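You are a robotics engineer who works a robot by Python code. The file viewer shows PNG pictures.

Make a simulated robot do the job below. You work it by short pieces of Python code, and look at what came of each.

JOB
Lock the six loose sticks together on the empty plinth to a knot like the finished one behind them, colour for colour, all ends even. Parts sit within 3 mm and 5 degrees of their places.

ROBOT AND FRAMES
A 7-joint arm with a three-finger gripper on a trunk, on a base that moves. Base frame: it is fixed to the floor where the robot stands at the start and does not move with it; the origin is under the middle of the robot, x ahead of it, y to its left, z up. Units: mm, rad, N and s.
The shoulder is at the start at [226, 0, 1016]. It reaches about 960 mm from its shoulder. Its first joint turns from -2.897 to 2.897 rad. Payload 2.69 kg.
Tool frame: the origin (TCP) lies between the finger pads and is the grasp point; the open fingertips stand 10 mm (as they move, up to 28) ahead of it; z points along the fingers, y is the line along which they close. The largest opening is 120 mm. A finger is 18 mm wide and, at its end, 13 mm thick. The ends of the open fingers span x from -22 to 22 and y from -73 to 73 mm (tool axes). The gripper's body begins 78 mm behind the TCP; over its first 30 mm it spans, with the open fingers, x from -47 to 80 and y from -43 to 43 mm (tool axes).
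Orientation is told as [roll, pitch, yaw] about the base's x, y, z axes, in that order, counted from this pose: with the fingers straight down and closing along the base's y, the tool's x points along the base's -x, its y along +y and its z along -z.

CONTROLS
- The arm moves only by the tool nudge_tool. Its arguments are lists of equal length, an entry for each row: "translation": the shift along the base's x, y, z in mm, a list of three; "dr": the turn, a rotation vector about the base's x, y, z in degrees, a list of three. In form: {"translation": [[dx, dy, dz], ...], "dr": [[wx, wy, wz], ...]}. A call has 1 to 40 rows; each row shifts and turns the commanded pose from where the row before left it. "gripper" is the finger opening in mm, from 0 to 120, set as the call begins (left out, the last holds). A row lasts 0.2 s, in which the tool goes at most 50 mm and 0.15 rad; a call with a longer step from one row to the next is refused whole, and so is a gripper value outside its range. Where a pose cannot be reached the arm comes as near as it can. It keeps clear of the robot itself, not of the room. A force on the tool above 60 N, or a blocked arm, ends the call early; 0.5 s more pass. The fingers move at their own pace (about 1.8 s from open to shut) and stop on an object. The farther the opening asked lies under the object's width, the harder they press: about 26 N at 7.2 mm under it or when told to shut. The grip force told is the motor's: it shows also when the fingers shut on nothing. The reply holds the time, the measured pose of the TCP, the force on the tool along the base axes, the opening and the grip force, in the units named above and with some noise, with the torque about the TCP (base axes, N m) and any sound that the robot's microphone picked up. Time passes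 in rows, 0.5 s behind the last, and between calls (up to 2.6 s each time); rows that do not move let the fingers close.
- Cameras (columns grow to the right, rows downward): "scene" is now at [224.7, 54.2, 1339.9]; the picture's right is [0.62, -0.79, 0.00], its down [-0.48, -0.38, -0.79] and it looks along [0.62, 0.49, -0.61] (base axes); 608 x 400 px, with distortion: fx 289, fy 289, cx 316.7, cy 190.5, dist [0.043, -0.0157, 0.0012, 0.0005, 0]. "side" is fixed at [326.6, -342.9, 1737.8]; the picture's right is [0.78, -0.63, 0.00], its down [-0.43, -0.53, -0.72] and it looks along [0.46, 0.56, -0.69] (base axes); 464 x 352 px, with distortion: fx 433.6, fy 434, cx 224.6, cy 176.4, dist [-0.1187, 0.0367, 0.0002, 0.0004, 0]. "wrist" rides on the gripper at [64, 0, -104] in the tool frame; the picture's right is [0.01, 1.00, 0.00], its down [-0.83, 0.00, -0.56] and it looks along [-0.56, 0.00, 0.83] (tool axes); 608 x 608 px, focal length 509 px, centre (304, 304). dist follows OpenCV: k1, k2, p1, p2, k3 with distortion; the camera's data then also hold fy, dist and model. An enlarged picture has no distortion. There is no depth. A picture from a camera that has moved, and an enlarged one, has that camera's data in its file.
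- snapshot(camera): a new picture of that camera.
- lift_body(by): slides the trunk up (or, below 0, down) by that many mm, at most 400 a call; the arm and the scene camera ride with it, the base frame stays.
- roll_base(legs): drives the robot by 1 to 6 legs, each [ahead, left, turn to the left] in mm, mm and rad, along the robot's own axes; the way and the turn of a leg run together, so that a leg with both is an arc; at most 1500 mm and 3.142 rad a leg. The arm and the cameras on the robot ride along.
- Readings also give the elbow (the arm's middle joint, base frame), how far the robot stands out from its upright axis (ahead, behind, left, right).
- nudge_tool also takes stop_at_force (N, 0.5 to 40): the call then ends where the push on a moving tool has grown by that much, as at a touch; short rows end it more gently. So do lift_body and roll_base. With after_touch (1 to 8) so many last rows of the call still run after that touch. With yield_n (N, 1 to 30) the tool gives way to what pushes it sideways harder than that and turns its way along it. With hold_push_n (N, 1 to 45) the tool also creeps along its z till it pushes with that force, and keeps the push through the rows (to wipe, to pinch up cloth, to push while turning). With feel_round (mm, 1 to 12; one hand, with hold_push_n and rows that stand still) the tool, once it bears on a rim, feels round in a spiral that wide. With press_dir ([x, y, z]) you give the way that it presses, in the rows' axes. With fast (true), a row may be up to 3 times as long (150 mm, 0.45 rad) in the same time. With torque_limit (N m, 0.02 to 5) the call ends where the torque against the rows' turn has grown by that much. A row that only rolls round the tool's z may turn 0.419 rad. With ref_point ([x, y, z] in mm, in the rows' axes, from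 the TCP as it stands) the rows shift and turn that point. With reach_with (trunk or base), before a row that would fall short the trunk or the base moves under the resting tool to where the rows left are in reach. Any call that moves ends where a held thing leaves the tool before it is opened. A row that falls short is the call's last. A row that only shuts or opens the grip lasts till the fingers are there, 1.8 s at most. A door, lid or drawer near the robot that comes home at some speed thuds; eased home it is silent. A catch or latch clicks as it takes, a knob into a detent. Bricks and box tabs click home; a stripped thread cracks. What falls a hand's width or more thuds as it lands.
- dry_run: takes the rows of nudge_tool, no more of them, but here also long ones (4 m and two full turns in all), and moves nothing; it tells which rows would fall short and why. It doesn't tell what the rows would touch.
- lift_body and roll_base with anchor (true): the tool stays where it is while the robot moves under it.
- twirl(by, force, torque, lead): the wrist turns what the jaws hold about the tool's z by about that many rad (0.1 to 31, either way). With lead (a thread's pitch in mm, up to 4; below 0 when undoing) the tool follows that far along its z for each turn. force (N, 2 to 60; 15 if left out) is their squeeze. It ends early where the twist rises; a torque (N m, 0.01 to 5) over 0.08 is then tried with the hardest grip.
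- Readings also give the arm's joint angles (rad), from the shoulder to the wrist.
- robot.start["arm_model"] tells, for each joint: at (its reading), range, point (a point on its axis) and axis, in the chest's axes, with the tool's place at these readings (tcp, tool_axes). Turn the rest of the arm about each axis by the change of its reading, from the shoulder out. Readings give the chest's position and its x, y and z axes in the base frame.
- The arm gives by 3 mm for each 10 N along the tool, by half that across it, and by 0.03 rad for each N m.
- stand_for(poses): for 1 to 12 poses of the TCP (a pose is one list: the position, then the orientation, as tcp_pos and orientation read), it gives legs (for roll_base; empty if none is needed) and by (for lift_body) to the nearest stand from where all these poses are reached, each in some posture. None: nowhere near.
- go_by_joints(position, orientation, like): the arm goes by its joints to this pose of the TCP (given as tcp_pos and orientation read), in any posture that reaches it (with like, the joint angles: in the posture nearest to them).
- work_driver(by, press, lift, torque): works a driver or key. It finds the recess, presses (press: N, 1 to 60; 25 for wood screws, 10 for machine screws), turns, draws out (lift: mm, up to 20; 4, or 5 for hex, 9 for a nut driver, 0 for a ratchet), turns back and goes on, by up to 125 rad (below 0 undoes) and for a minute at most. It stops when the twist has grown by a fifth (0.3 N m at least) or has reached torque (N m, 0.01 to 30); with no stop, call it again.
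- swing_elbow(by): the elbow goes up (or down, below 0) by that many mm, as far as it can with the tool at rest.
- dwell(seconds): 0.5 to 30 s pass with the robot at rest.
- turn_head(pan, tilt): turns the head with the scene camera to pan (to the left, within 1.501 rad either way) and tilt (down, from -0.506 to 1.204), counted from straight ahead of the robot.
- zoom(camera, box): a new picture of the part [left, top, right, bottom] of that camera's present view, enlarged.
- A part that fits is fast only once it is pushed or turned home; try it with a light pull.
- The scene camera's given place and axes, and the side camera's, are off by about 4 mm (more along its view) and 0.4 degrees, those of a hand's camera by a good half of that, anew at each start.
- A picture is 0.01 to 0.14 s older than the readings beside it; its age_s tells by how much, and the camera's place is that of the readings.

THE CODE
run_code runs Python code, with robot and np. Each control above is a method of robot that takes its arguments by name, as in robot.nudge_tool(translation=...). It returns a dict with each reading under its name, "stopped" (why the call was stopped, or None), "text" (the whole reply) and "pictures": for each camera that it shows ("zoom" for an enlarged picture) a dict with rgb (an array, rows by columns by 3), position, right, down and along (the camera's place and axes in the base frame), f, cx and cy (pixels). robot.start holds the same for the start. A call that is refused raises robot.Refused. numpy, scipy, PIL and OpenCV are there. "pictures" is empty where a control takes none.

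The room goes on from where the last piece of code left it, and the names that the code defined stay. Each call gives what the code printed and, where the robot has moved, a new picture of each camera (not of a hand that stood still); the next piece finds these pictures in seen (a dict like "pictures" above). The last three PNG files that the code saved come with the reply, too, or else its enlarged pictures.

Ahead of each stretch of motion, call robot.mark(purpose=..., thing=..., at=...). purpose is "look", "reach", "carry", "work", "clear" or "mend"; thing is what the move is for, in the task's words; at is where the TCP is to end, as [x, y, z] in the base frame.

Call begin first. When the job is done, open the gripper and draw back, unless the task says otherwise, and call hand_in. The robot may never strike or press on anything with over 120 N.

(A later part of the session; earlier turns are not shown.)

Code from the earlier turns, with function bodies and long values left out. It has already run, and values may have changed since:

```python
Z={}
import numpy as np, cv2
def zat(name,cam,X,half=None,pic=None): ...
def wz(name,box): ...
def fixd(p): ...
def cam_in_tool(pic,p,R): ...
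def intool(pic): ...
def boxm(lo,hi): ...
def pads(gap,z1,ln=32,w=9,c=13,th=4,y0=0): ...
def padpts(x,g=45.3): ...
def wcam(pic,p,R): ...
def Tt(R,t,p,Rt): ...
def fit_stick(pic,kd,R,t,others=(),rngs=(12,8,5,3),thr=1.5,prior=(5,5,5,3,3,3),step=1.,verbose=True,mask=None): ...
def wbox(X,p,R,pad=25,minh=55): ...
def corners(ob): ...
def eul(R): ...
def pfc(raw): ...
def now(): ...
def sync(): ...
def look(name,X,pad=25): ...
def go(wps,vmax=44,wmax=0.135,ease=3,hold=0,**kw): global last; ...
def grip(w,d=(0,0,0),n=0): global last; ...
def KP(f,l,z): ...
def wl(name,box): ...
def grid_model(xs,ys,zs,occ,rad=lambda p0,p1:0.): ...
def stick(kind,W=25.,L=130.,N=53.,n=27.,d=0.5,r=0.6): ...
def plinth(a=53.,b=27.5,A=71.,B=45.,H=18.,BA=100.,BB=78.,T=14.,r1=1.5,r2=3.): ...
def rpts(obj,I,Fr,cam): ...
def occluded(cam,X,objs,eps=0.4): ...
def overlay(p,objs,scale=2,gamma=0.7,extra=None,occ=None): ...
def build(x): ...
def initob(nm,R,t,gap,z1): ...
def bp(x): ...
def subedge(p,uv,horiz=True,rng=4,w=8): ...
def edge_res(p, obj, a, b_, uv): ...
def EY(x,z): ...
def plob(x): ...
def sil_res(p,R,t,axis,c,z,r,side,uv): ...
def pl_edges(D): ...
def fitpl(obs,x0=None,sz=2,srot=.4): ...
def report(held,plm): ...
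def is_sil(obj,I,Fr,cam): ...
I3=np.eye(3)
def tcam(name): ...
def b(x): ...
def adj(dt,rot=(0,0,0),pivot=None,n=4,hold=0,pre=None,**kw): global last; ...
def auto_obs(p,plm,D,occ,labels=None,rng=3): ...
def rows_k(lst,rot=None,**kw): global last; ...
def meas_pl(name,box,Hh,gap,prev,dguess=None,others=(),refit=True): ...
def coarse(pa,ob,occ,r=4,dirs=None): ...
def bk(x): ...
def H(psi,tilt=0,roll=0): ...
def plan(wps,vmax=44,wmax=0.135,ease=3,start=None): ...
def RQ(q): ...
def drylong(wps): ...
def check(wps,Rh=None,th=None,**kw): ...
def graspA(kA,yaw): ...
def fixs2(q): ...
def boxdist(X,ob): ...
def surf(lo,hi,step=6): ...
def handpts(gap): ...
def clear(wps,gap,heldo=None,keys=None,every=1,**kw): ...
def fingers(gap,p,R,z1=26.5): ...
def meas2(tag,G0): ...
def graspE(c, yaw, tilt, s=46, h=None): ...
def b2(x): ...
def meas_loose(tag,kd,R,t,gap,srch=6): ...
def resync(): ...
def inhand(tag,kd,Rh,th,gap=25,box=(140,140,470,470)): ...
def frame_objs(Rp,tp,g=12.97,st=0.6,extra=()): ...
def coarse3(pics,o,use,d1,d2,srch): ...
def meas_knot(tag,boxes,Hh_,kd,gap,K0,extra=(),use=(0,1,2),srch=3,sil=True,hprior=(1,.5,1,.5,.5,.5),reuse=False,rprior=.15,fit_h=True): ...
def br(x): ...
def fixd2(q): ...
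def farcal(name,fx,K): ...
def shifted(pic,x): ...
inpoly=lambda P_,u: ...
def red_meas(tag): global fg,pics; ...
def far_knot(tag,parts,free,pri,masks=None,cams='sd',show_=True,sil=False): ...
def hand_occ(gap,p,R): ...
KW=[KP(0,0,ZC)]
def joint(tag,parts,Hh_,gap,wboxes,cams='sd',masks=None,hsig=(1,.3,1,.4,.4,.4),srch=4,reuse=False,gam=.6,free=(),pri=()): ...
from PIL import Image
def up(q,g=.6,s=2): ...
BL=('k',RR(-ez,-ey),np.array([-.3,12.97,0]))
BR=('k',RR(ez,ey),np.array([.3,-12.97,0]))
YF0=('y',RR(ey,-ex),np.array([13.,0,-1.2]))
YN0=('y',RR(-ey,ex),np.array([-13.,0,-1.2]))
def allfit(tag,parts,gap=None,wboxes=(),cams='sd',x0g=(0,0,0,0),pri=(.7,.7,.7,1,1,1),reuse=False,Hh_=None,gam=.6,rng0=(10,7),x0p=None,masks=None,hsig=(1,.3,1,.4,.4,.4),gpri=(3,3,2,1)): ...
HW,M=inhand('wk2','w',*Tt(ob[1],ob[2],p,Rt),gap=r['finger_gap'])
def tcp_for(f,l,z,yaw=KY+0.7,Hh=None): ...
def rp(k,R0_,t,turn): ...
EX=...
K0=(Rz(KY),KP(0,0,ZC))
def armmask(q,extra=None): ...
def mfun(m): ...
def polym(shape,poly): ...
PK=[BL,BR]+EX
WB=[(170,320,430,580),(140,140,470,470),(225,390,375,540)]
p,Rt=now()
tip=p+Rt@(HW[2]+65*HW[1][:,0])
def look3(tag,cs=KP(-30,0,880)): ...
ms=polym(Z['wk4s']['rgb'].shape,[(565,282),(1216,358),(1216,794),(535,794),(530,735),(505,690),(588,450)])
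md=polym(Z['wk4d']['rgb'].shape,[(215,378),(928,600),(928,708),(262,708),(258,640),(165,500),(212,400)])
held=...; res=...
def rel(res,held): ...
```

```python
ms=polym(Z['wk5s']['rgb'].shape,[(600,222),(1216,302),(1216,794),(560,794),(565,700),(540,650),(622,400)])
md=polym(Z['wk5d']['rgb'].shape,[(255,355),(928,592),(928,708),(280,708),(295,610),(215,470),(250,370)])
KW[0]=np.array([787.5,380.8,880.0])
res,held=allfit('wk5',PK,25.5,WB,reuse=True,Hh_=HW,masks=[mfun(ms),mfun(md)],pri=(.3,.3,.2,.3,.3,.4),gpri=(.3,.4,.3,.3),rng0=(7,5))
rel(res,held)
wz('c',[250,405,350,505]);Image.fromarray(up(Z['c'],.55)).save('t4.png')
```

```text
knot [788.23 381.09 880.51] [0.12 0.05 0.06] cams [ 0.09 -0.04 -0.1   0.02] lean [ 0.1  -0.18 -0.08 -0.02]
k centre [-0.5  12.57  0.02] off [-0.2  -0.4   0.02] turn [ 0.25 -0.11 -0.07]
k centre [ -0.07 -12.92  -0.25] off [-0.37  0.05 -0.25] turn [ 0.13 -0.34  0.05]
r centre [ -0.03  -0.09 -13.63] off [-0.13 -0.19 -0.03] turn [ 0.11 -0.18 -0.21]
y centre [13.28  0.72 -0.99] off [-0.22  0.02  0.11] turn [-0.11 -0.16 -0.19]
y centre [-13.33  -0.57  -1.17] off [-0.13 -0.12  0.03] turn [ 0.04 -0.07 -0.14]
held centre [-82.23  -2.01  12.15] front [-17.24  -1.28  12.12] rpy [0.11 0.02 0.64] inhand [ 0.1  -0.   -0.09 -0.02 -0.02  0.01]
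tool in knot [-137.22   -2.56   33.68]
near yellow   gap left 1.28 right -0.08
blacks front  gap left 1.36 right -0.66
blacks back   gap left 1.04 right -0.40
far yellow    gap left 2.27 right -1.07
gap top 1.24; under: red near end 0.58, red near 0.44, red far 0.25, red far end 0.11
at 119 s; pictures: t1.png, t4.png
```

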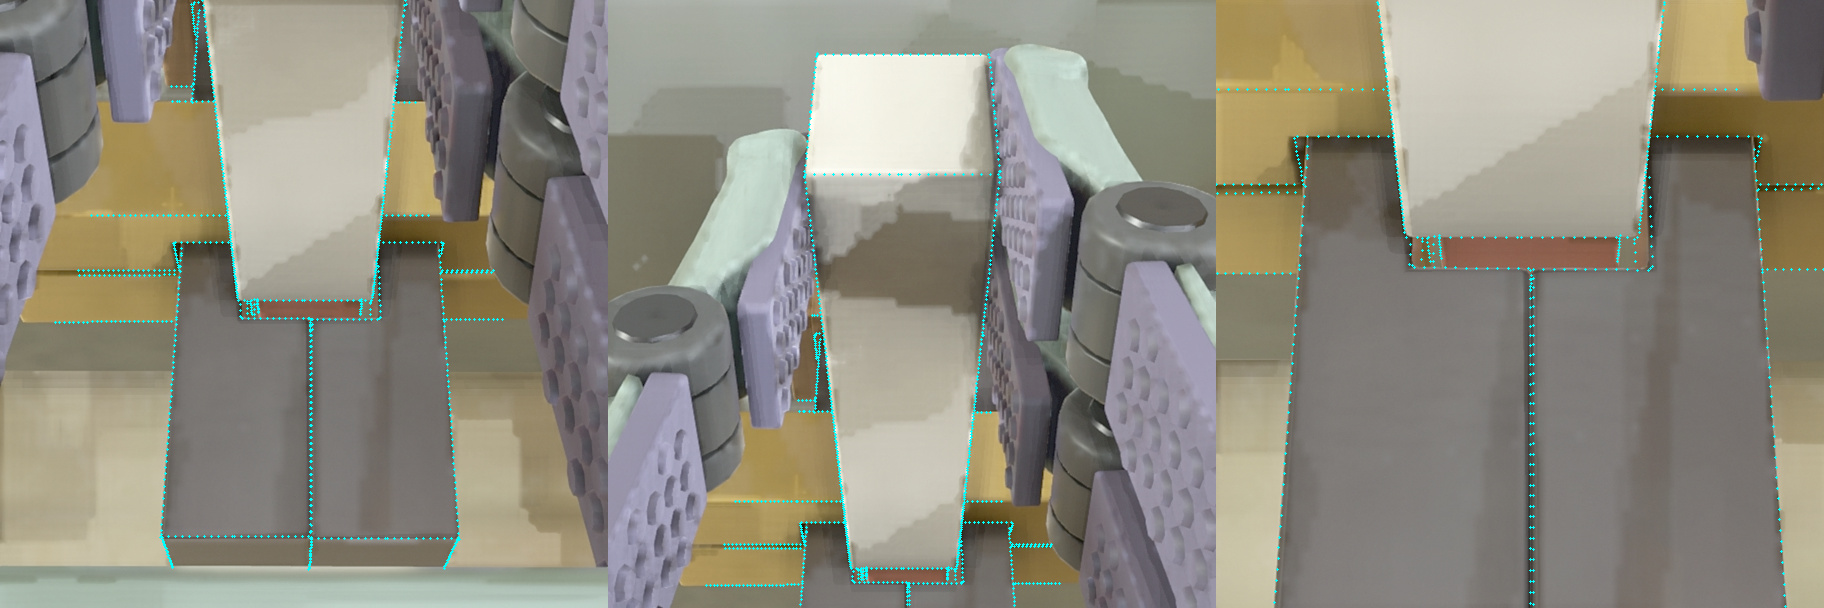

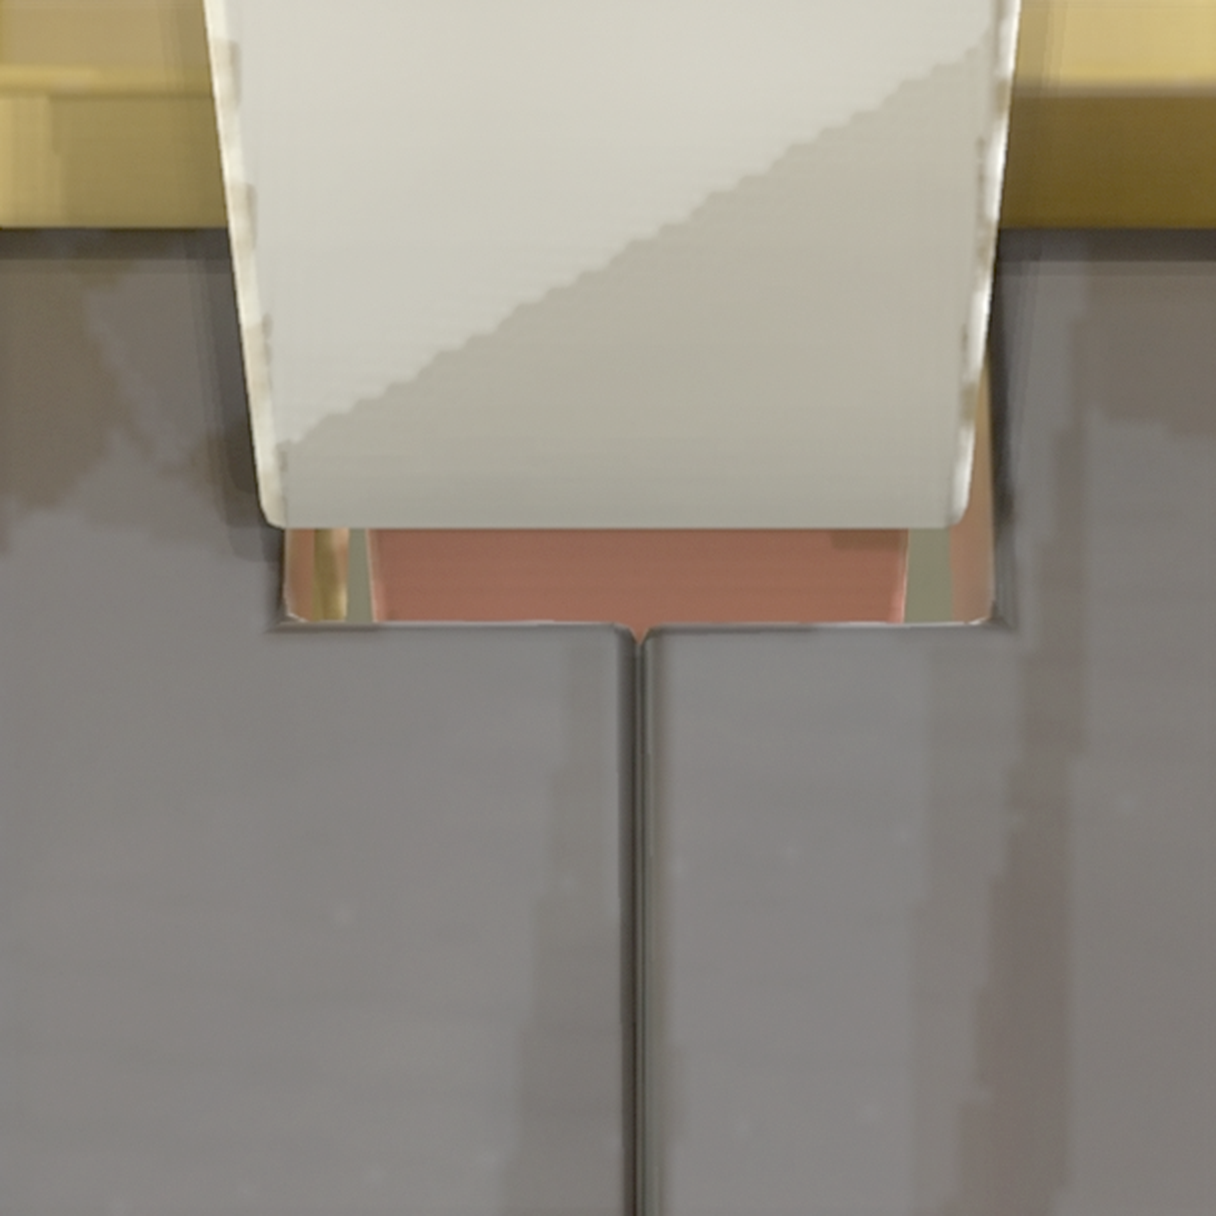

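```python
r=rows_k([(0.6,0.5,0.15),(0.8,0.45,0.15),(0.8,0,0)],stop_at_force=1.5)
look3('wk6')
KW[0]=np.array([787.8,381,880.3])
res,held=allfit('wk6',PK,25.5,WB,reuse=True,Hh_=HW,masks=[mfun(np.roll(ms,(-4,4),(0,1))|ms),mfun(md)],pri=(.3,.3,.2,.3,.3,.4),gpri=(.3,.4,.3,.3),rng0=(7,5))
rel(res,held)
wz('c',[250,405,350,505]);Image.fromarray(up(Z['c'],.55)).save('t4.png')
```

```text
t 119.7 stopped None tcp [659.3 338.8 913.3] off cmd [-0.82 -0.17 -0.77] [-0.38 -0.22 -0.22] F [-1.0, 0.6, -0.6] M [0.01, 0.02, 0.0] gap 25.5 25.8 q [0.293, 1.869, -1.326, 2.269, 1.641, -1.593, 1.691] elbow [715.8, -24.8, 1126.8] chest [275.3, 40.7, 1014.9]
["joints allow a turn about the tool's z of: [1.222, -4.538]"]
knot [788.09 382.12 881.35] [0.2  0.08 0.02] cams [-0.08 -0.1  -0.09  0.04] lean [ 0.07 -0.26  0.07 -0.01]
k centre [-0.53 12.85  0.01] off [-0.23 -0.12  0.01] turn [ 0.29 -0.27  0.5 ]
k centre [ -0.13 -13.02  -0.15] off [-0.43 -0.05 -0.15] turn [ 0.2  -0.32  0.15]
r centre [ -0.08   0.02 -13.61] off [-0.18 -0.08 -0.01] turn [-0.12 -0.14 -0.15]
y centre [13.19  0.69 -0.99] off [-0.31 -0.01  0.11] turn [-0.07 -0.29 -0.01]
y centre [-13.49  -0.63  -1.23] off [-0.29 -0.18 -0.03] turn [ 0.02 -0.33  0.04]
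held centre [-80.98  -1.11  12.58] front [-15.98  -0.33  12.61] rpy [-0.01 -0.02  0.69] inhand [ 0.07 -0.02  0.01  0.03 -0.04 -0.01]
tool in knot [-136.03   -1.67   34.17]
near yellow   gap left 0.27 right 0.93
blacks front  gap left 0.56 right 0.40
blacks back   gap left 0.48 right 0.64
far yellow    gap left 1.28 right -0.08
gap top 0.85; under: red near end 0.97, red near 0.89, red far 0.78, red far end 0.69
at 120 s; pictures: scene, wrist, side, t1.png, t4.png
```

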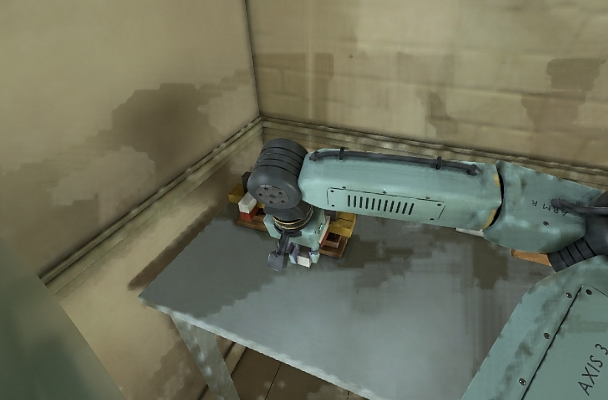

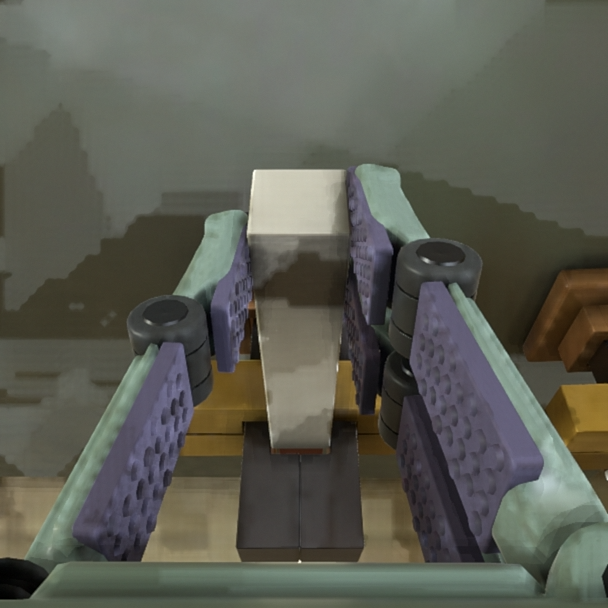

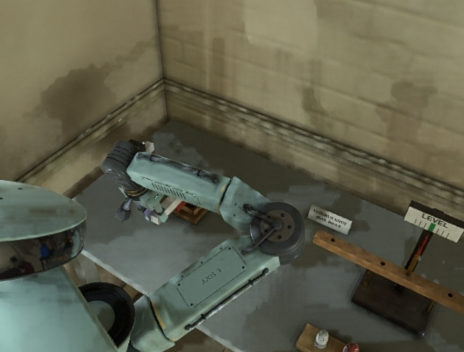

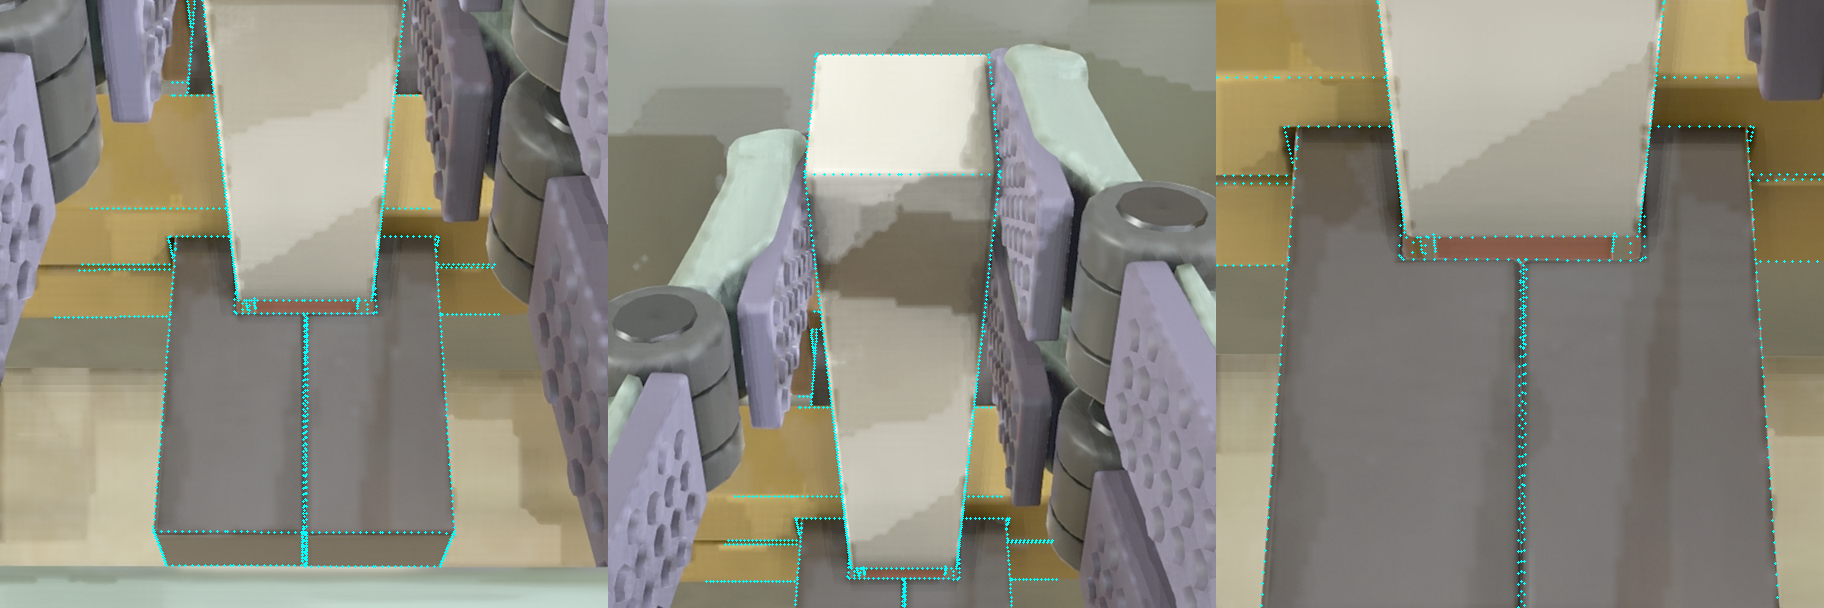

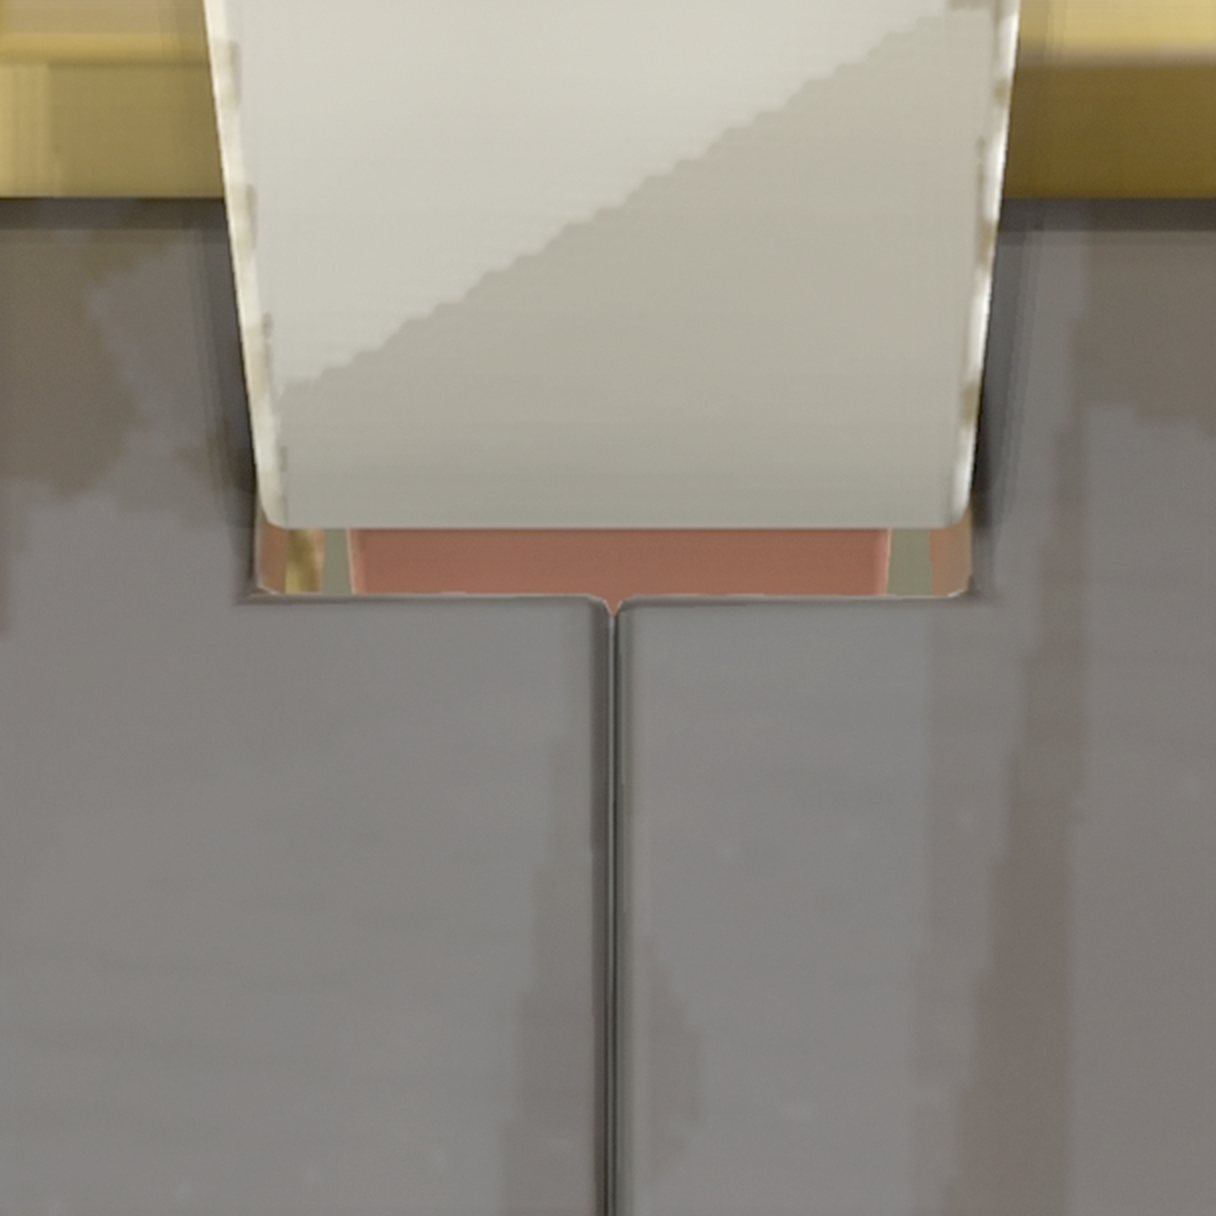

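```python
r=rows_k([(2,0.05,0),(3.5,0.1,0),(3.5,0.1,0)],stop_at_force=1.5)
look3('wk7')
wz('c',[250,405,350,505]);Image.fromarray(up(Z['c'],.55)).save('t4.png')
```

```text
t 120.9 stopped stopped in row 3: the force on the tool changed by as much as was asked; the commanded pose now lies on the row's line, as far along as the tool got tcp [663.  341.2 912.5] off cmd [-5.64 -0.69 -1.57] [-0.38 -0.22 -0.22] F [0.6, 0.3, 0.1] M [-0.04, -0.02, 0.02] gap 25.5 26.0 q [0.291, 1.866, -1.33, 2.258, 1.635, -1.593, 1.684] elbow [713.6, -20.9, 1128.7] chest [275.4, 40.7, 1014.9]
["joints allow a turn about the tool's z of: [1.222, -4.538]", "stopped in row 3: the force on the tool changed by as much as was asked; the commanded pose now lies on the row's line, as far along as the tool got"]
at 121 s; pictures: scene, wrist, side, t4.png
```

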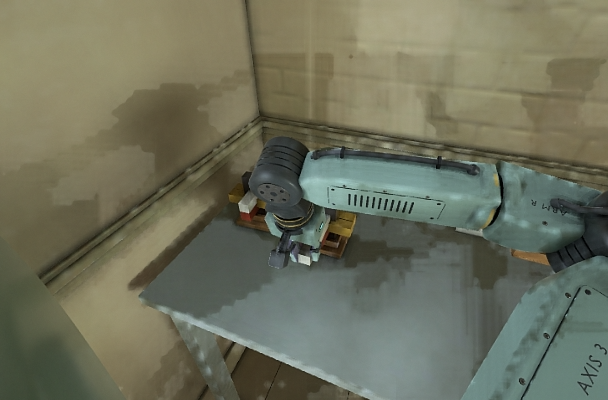

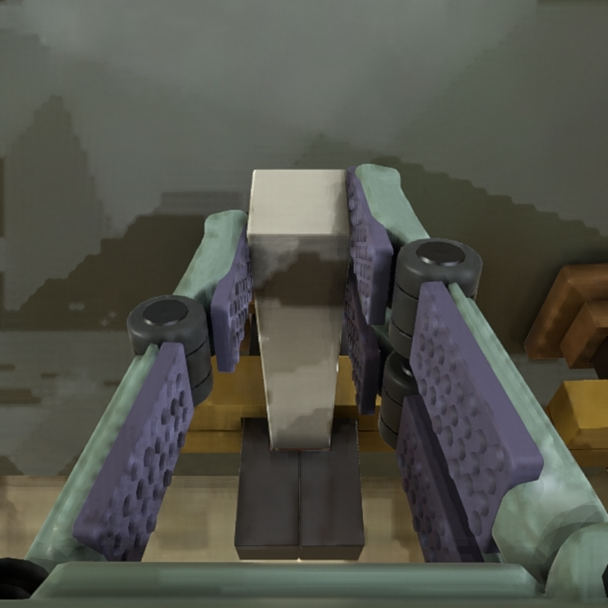

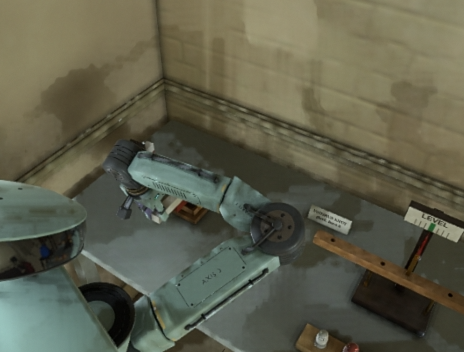

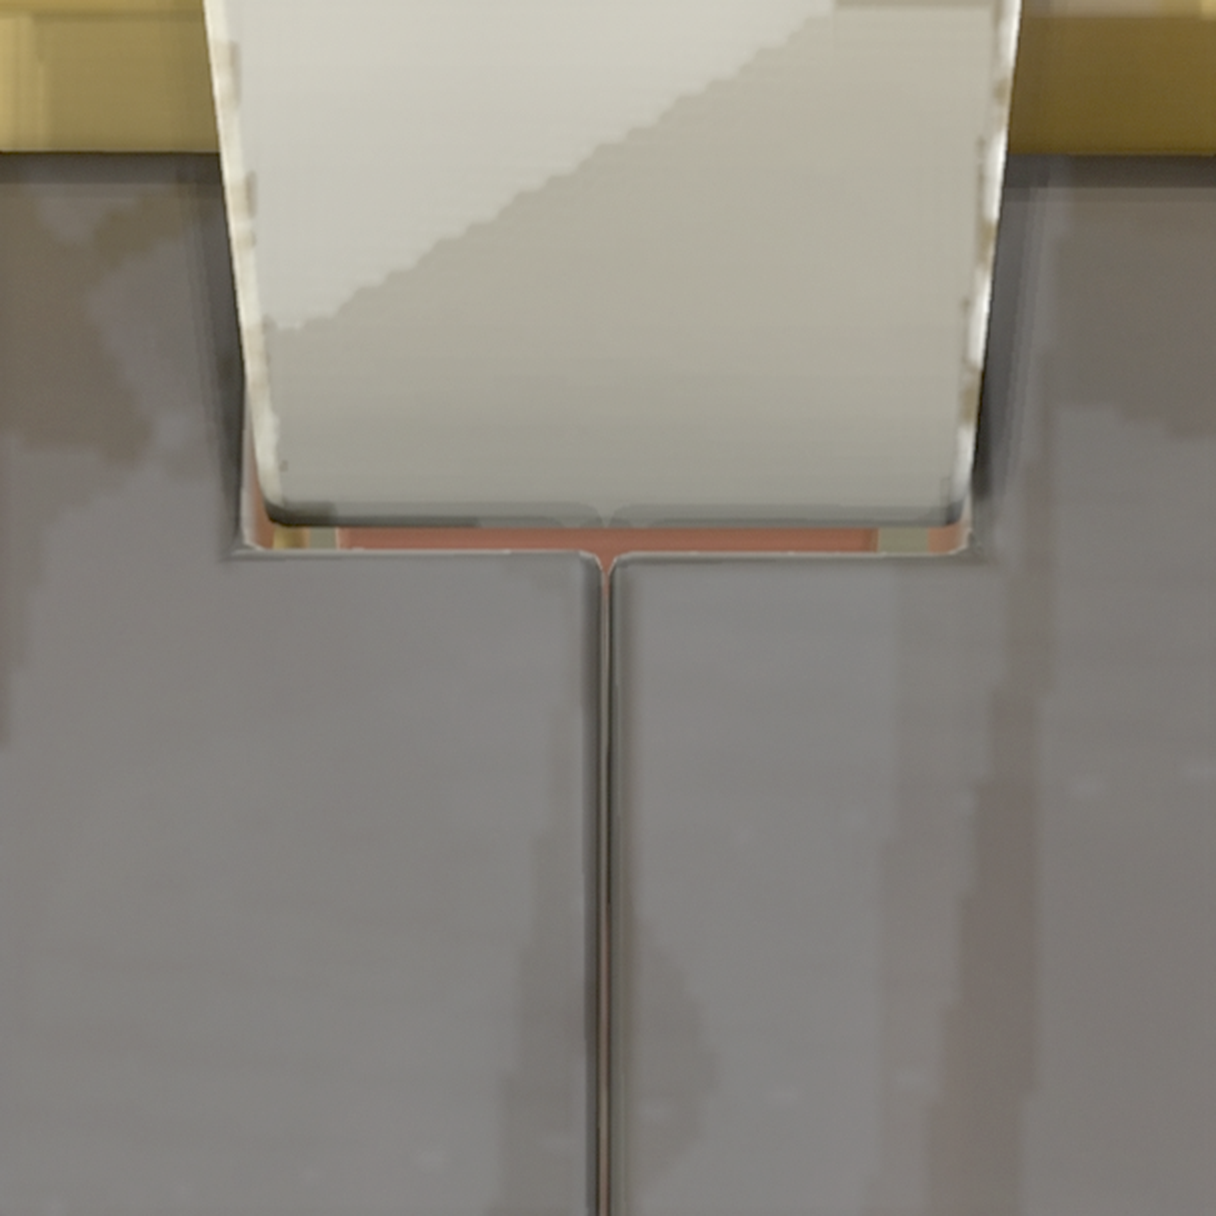

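View /workdir/runs/start0/t3.png

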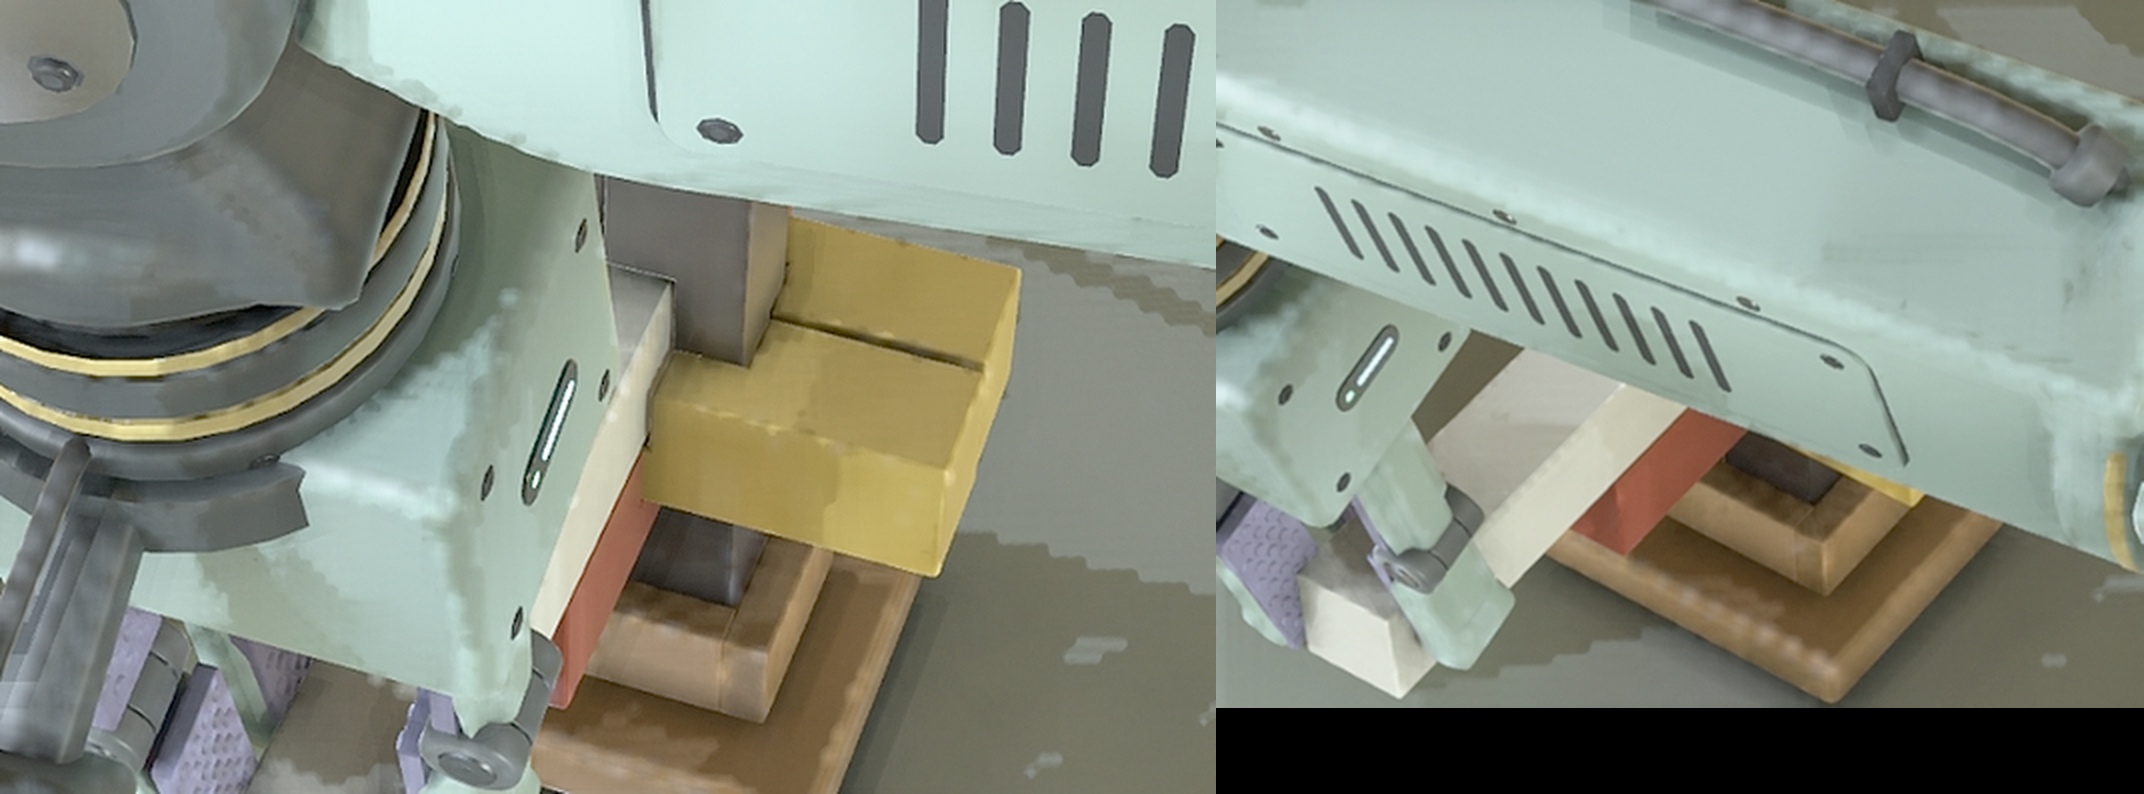

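```python
ms=polym(Z['wk7s']['rgb'].shape,[(606,186),(1216,278),(1216,794),(565,794),(572,660),(545,615),(630,370)])
md=polym(Z['wk7d']['rgb'].shape,[(265,340),(928,580),(928,708),(290,708),(310,590),(230,450),(262,355)])
res,held=allfit('wk7',PK,25.5,WB,reuse=True,Hh_=HW,masks=[mfun(ms),mfun(md)],pri=(.5,.3,.2,.3,.4,.4),gpri=(.3,.6,.3,.3),rng0=(7,5))
rel(res,held)
wz('c',[305,405,355,455]);a=up(Z['c'],.55,1);wz('c',[245,405,295,455]);b=up(Z['c'],.55,1);Image.fromarray(np.hstack([b,a])).save('t4.png')
```

```text
knot [786.25 382.63 880.81] [ 0.2   0.1  -0.11] cams [ 0.15 -0.13 -0.11  0.04] lean [-0.04 -0.17 -0.14  0.08]
k centre [-0.69 12.77 -0.01] off [-0.39 -0.2  -0.01] turn [ 0.08 -0.25 -0.12]
k centre [  0.18 -12.84   0.04] off [-0.12  0.13  0.04] turn [ 0.04 -0.18  0.05]
r centre [  0.07   0.16 -13.52] off [-0.03  0.06  0.08] turn [-0.22 -0.09 -0.28]
y centre [13.37  0.68 -0.92] off [-0.13 -0.02  0.18] turn [-0.09 -0.22 -0.3 ]
y centre [-13.41  -0.25  -1.08] off [-0.21  0.2   0.12] turn [-0.05 -0.19 -0.29]
held centre [-76.03  -0.63  12.17] front [-11.04   0.24  12.22] rpy [-0.04 -0.04  0.77] inhand [ 0.08 -0.02 -0.01  0.03 -0.01 -0.02]
tool in knot [-131.09   -1.25   33.7 ]
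near yellow   gap left 0.24 right 0.96
blacks front  gap left 0.16 right 0.67
blacks back   gap left -0.23 right 0.99
far yellow    gap left 0.73 right 0.47
gap top 1.35; under: red near end 0.40, red near 0.36, red far 0.32, red far end 0.29
at 121 s; pictures: t1.png, t4.png
```

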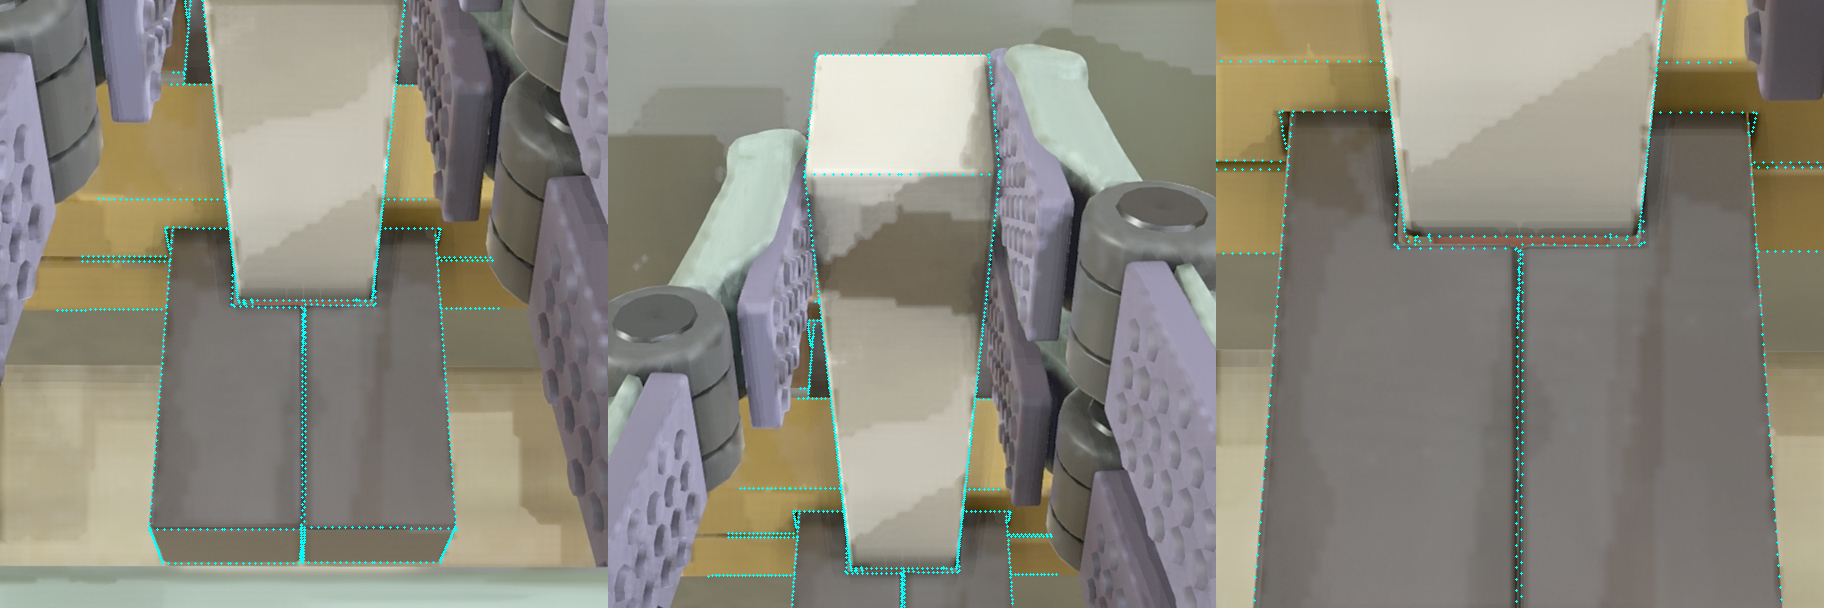

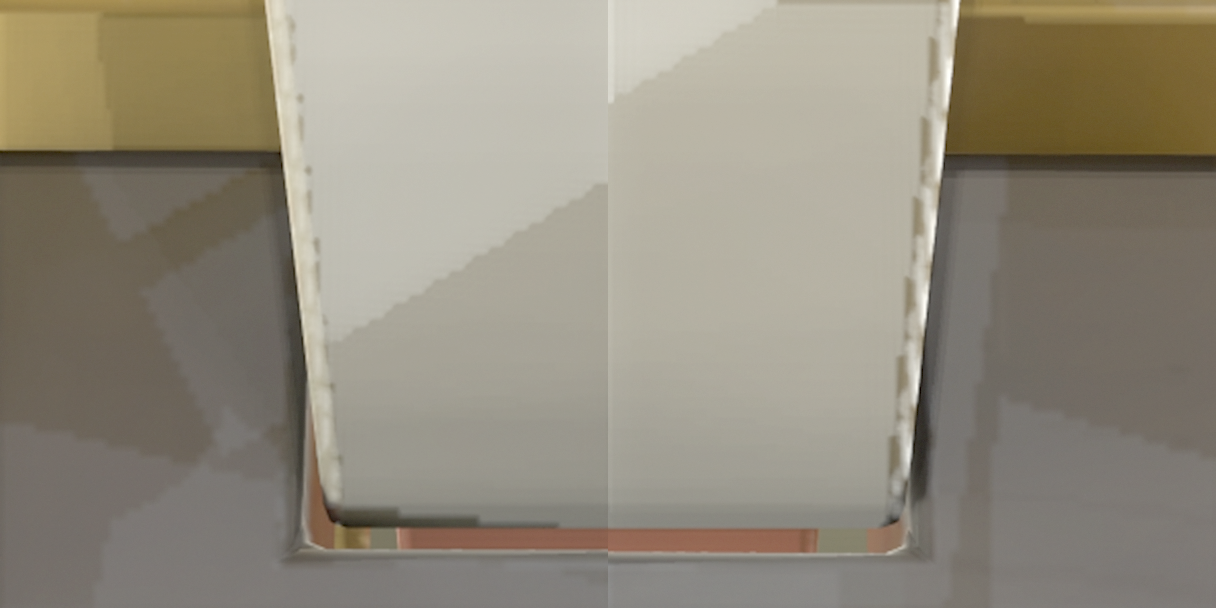

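```python
r=rows_k([(1.2,-0.25,0.35),(2.8,-0.05,0.05),(4,0,0),(4.5,0.03,0),(4.5,0.04,0),(3.5,0.03,0)],stop_at_force=2)
look3('wk8')
wz('c',[240,385,360,505]);Image.fromarray(up(Z['c'],.55)).save('t4.png')
```

```text
t 122.5 stopped None tcp [681.4 346.6 914.4] off cmd [-1.23 -0.52  1.5 ] [-0.02  0.23  0.02] F [-0.1, 0.2, -0.4] M [-0.01, 0.02, 0.0] gap 25.5 26.3 q [0.291, 1.855, -1.344, 2.208, 1.618, -1.592, 1.63] elbow [716.1, -22.8, 1122.5] chest [275.4, 40.7, 1014.9]
["joints allow a turn about the tool's z of: [1.396, -4.538]"]
at 122 s; pictures: scene, wrist, side, t4.png
```

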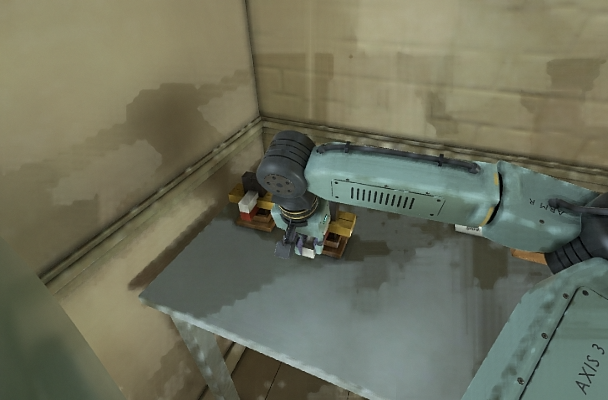

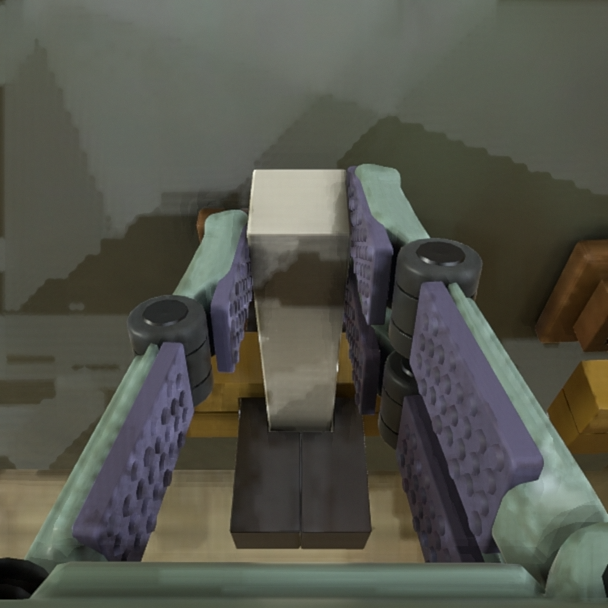

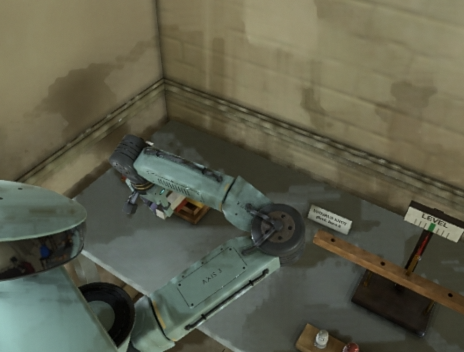

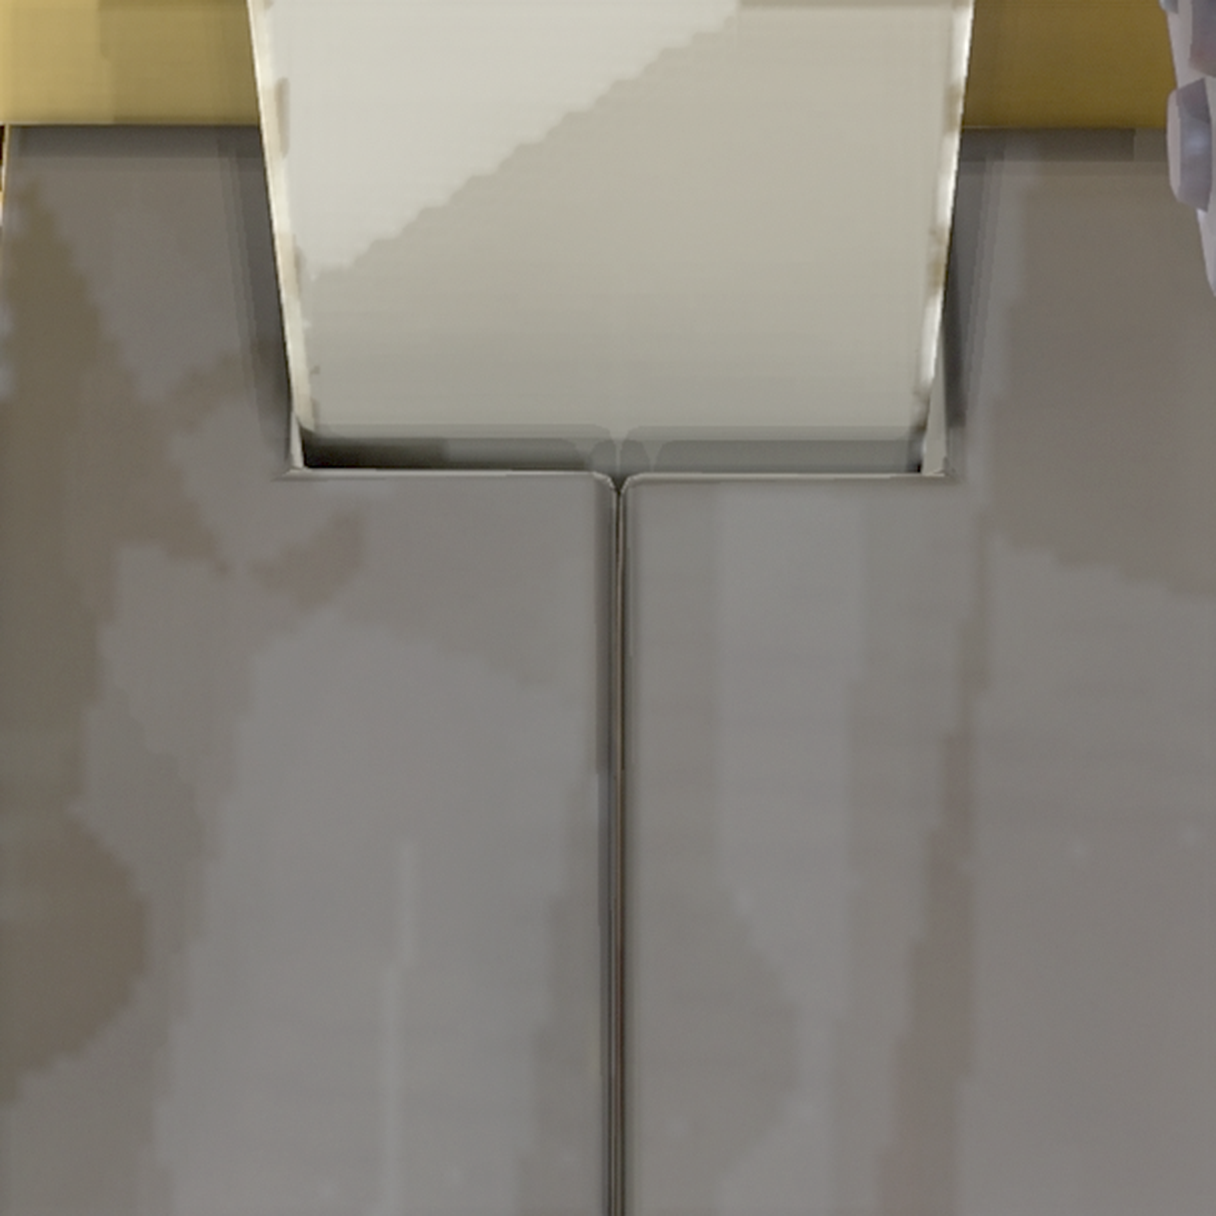

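View /workdir/runs/start0/t3.png

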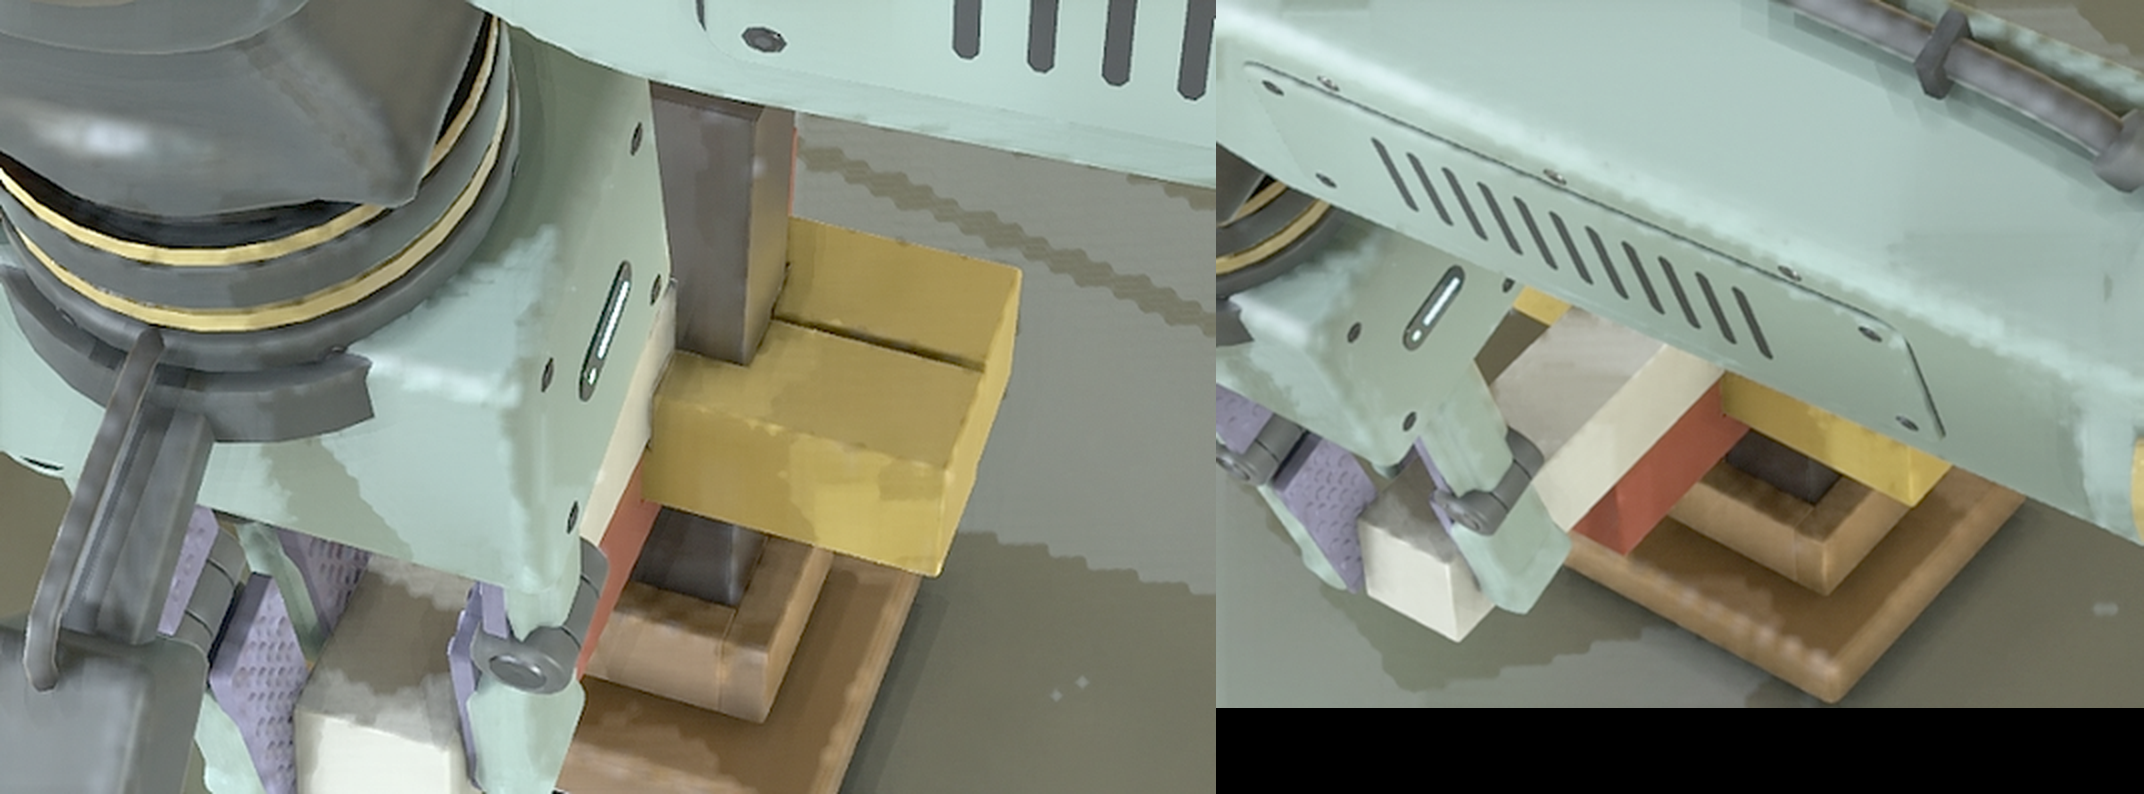

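```python
ms=polym(Z['wk8s']['rgb'].shape,[(662,95),(1216,200),(1216,794),(580,794),(600,690),(620,570),(598,525),(684,290)])
md=polym(Z['wk8d']['rgb'].shape,[(310,298),(928,556),(928,708),(150,708),(160,540),(240,560),(290,625),(365,545),(290,390),(270,360)])
KW[0]=np.array([787.3,382,880.7])
res,held=allfit('wk8',PK,25.5,WB,reuse=True,Hh_=HW,masks=[mfun(ms),mfun(md)],pri=(.5,.3,.2,.3,.4,.4),gpri=(.3,.6,.3,.3),rng0=(7,5),hsig=(.3,.1,.3,.2,.2,.2))
rel(res,held)
```

```text
knot [786.43 381.6  880.4 ] [ 0.11 -0.09 -0.09] cams [ 0.16 -0.14 -0.11 -0.  ] lean [ 0.07 -0.22 -0.11 -0.01]
k centre [-0.51 12.49 -0.13] off [-0.21 -0.48 -0.13] turn [ 0.19 -0.24 -0.03]
k centre [ -0.46 -12.96  -0.18] off [-0.76  0.01 -0.18] turn [ 0.16 -0.36 -0.  ]
r centre [ -0.01   0.14 -13.59] off [-0.11  0.04  0.01] turn [ 0.05 -0.17 -0.07]
y centre [13.4   0.62 -0.98] off [-0.1  -0.08  0.12] turn [ 0.01 -0.4  -0.17]
y centre [-13.31  -0.31  -1.08] off [-0.11  0.14  0.12] turn [-0.01 -0.06 -0.35]
held centre [-56.31  -1.15  12.22] front [ 8.68 -0.25 12.34] rpy [ 0.22 -0.11  0.8 ] inhand [-0.04 -0.02  0.01  0.   -0.17 -0.02]
tool in knot [-111.45   -1.87   33.82]
near yellow   gap left 0.95 right 0.25
blacks front  gap left 0.60 right 0.05
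blacks back   gap left 0.24 right 0.41
far yellow    gap left 1.41 right -0.22
gap top 1.11; under: red near end 0.58, red near 0.54, red far 0.49, red far end 0.45
at 122 s; pictures: t1.png
```

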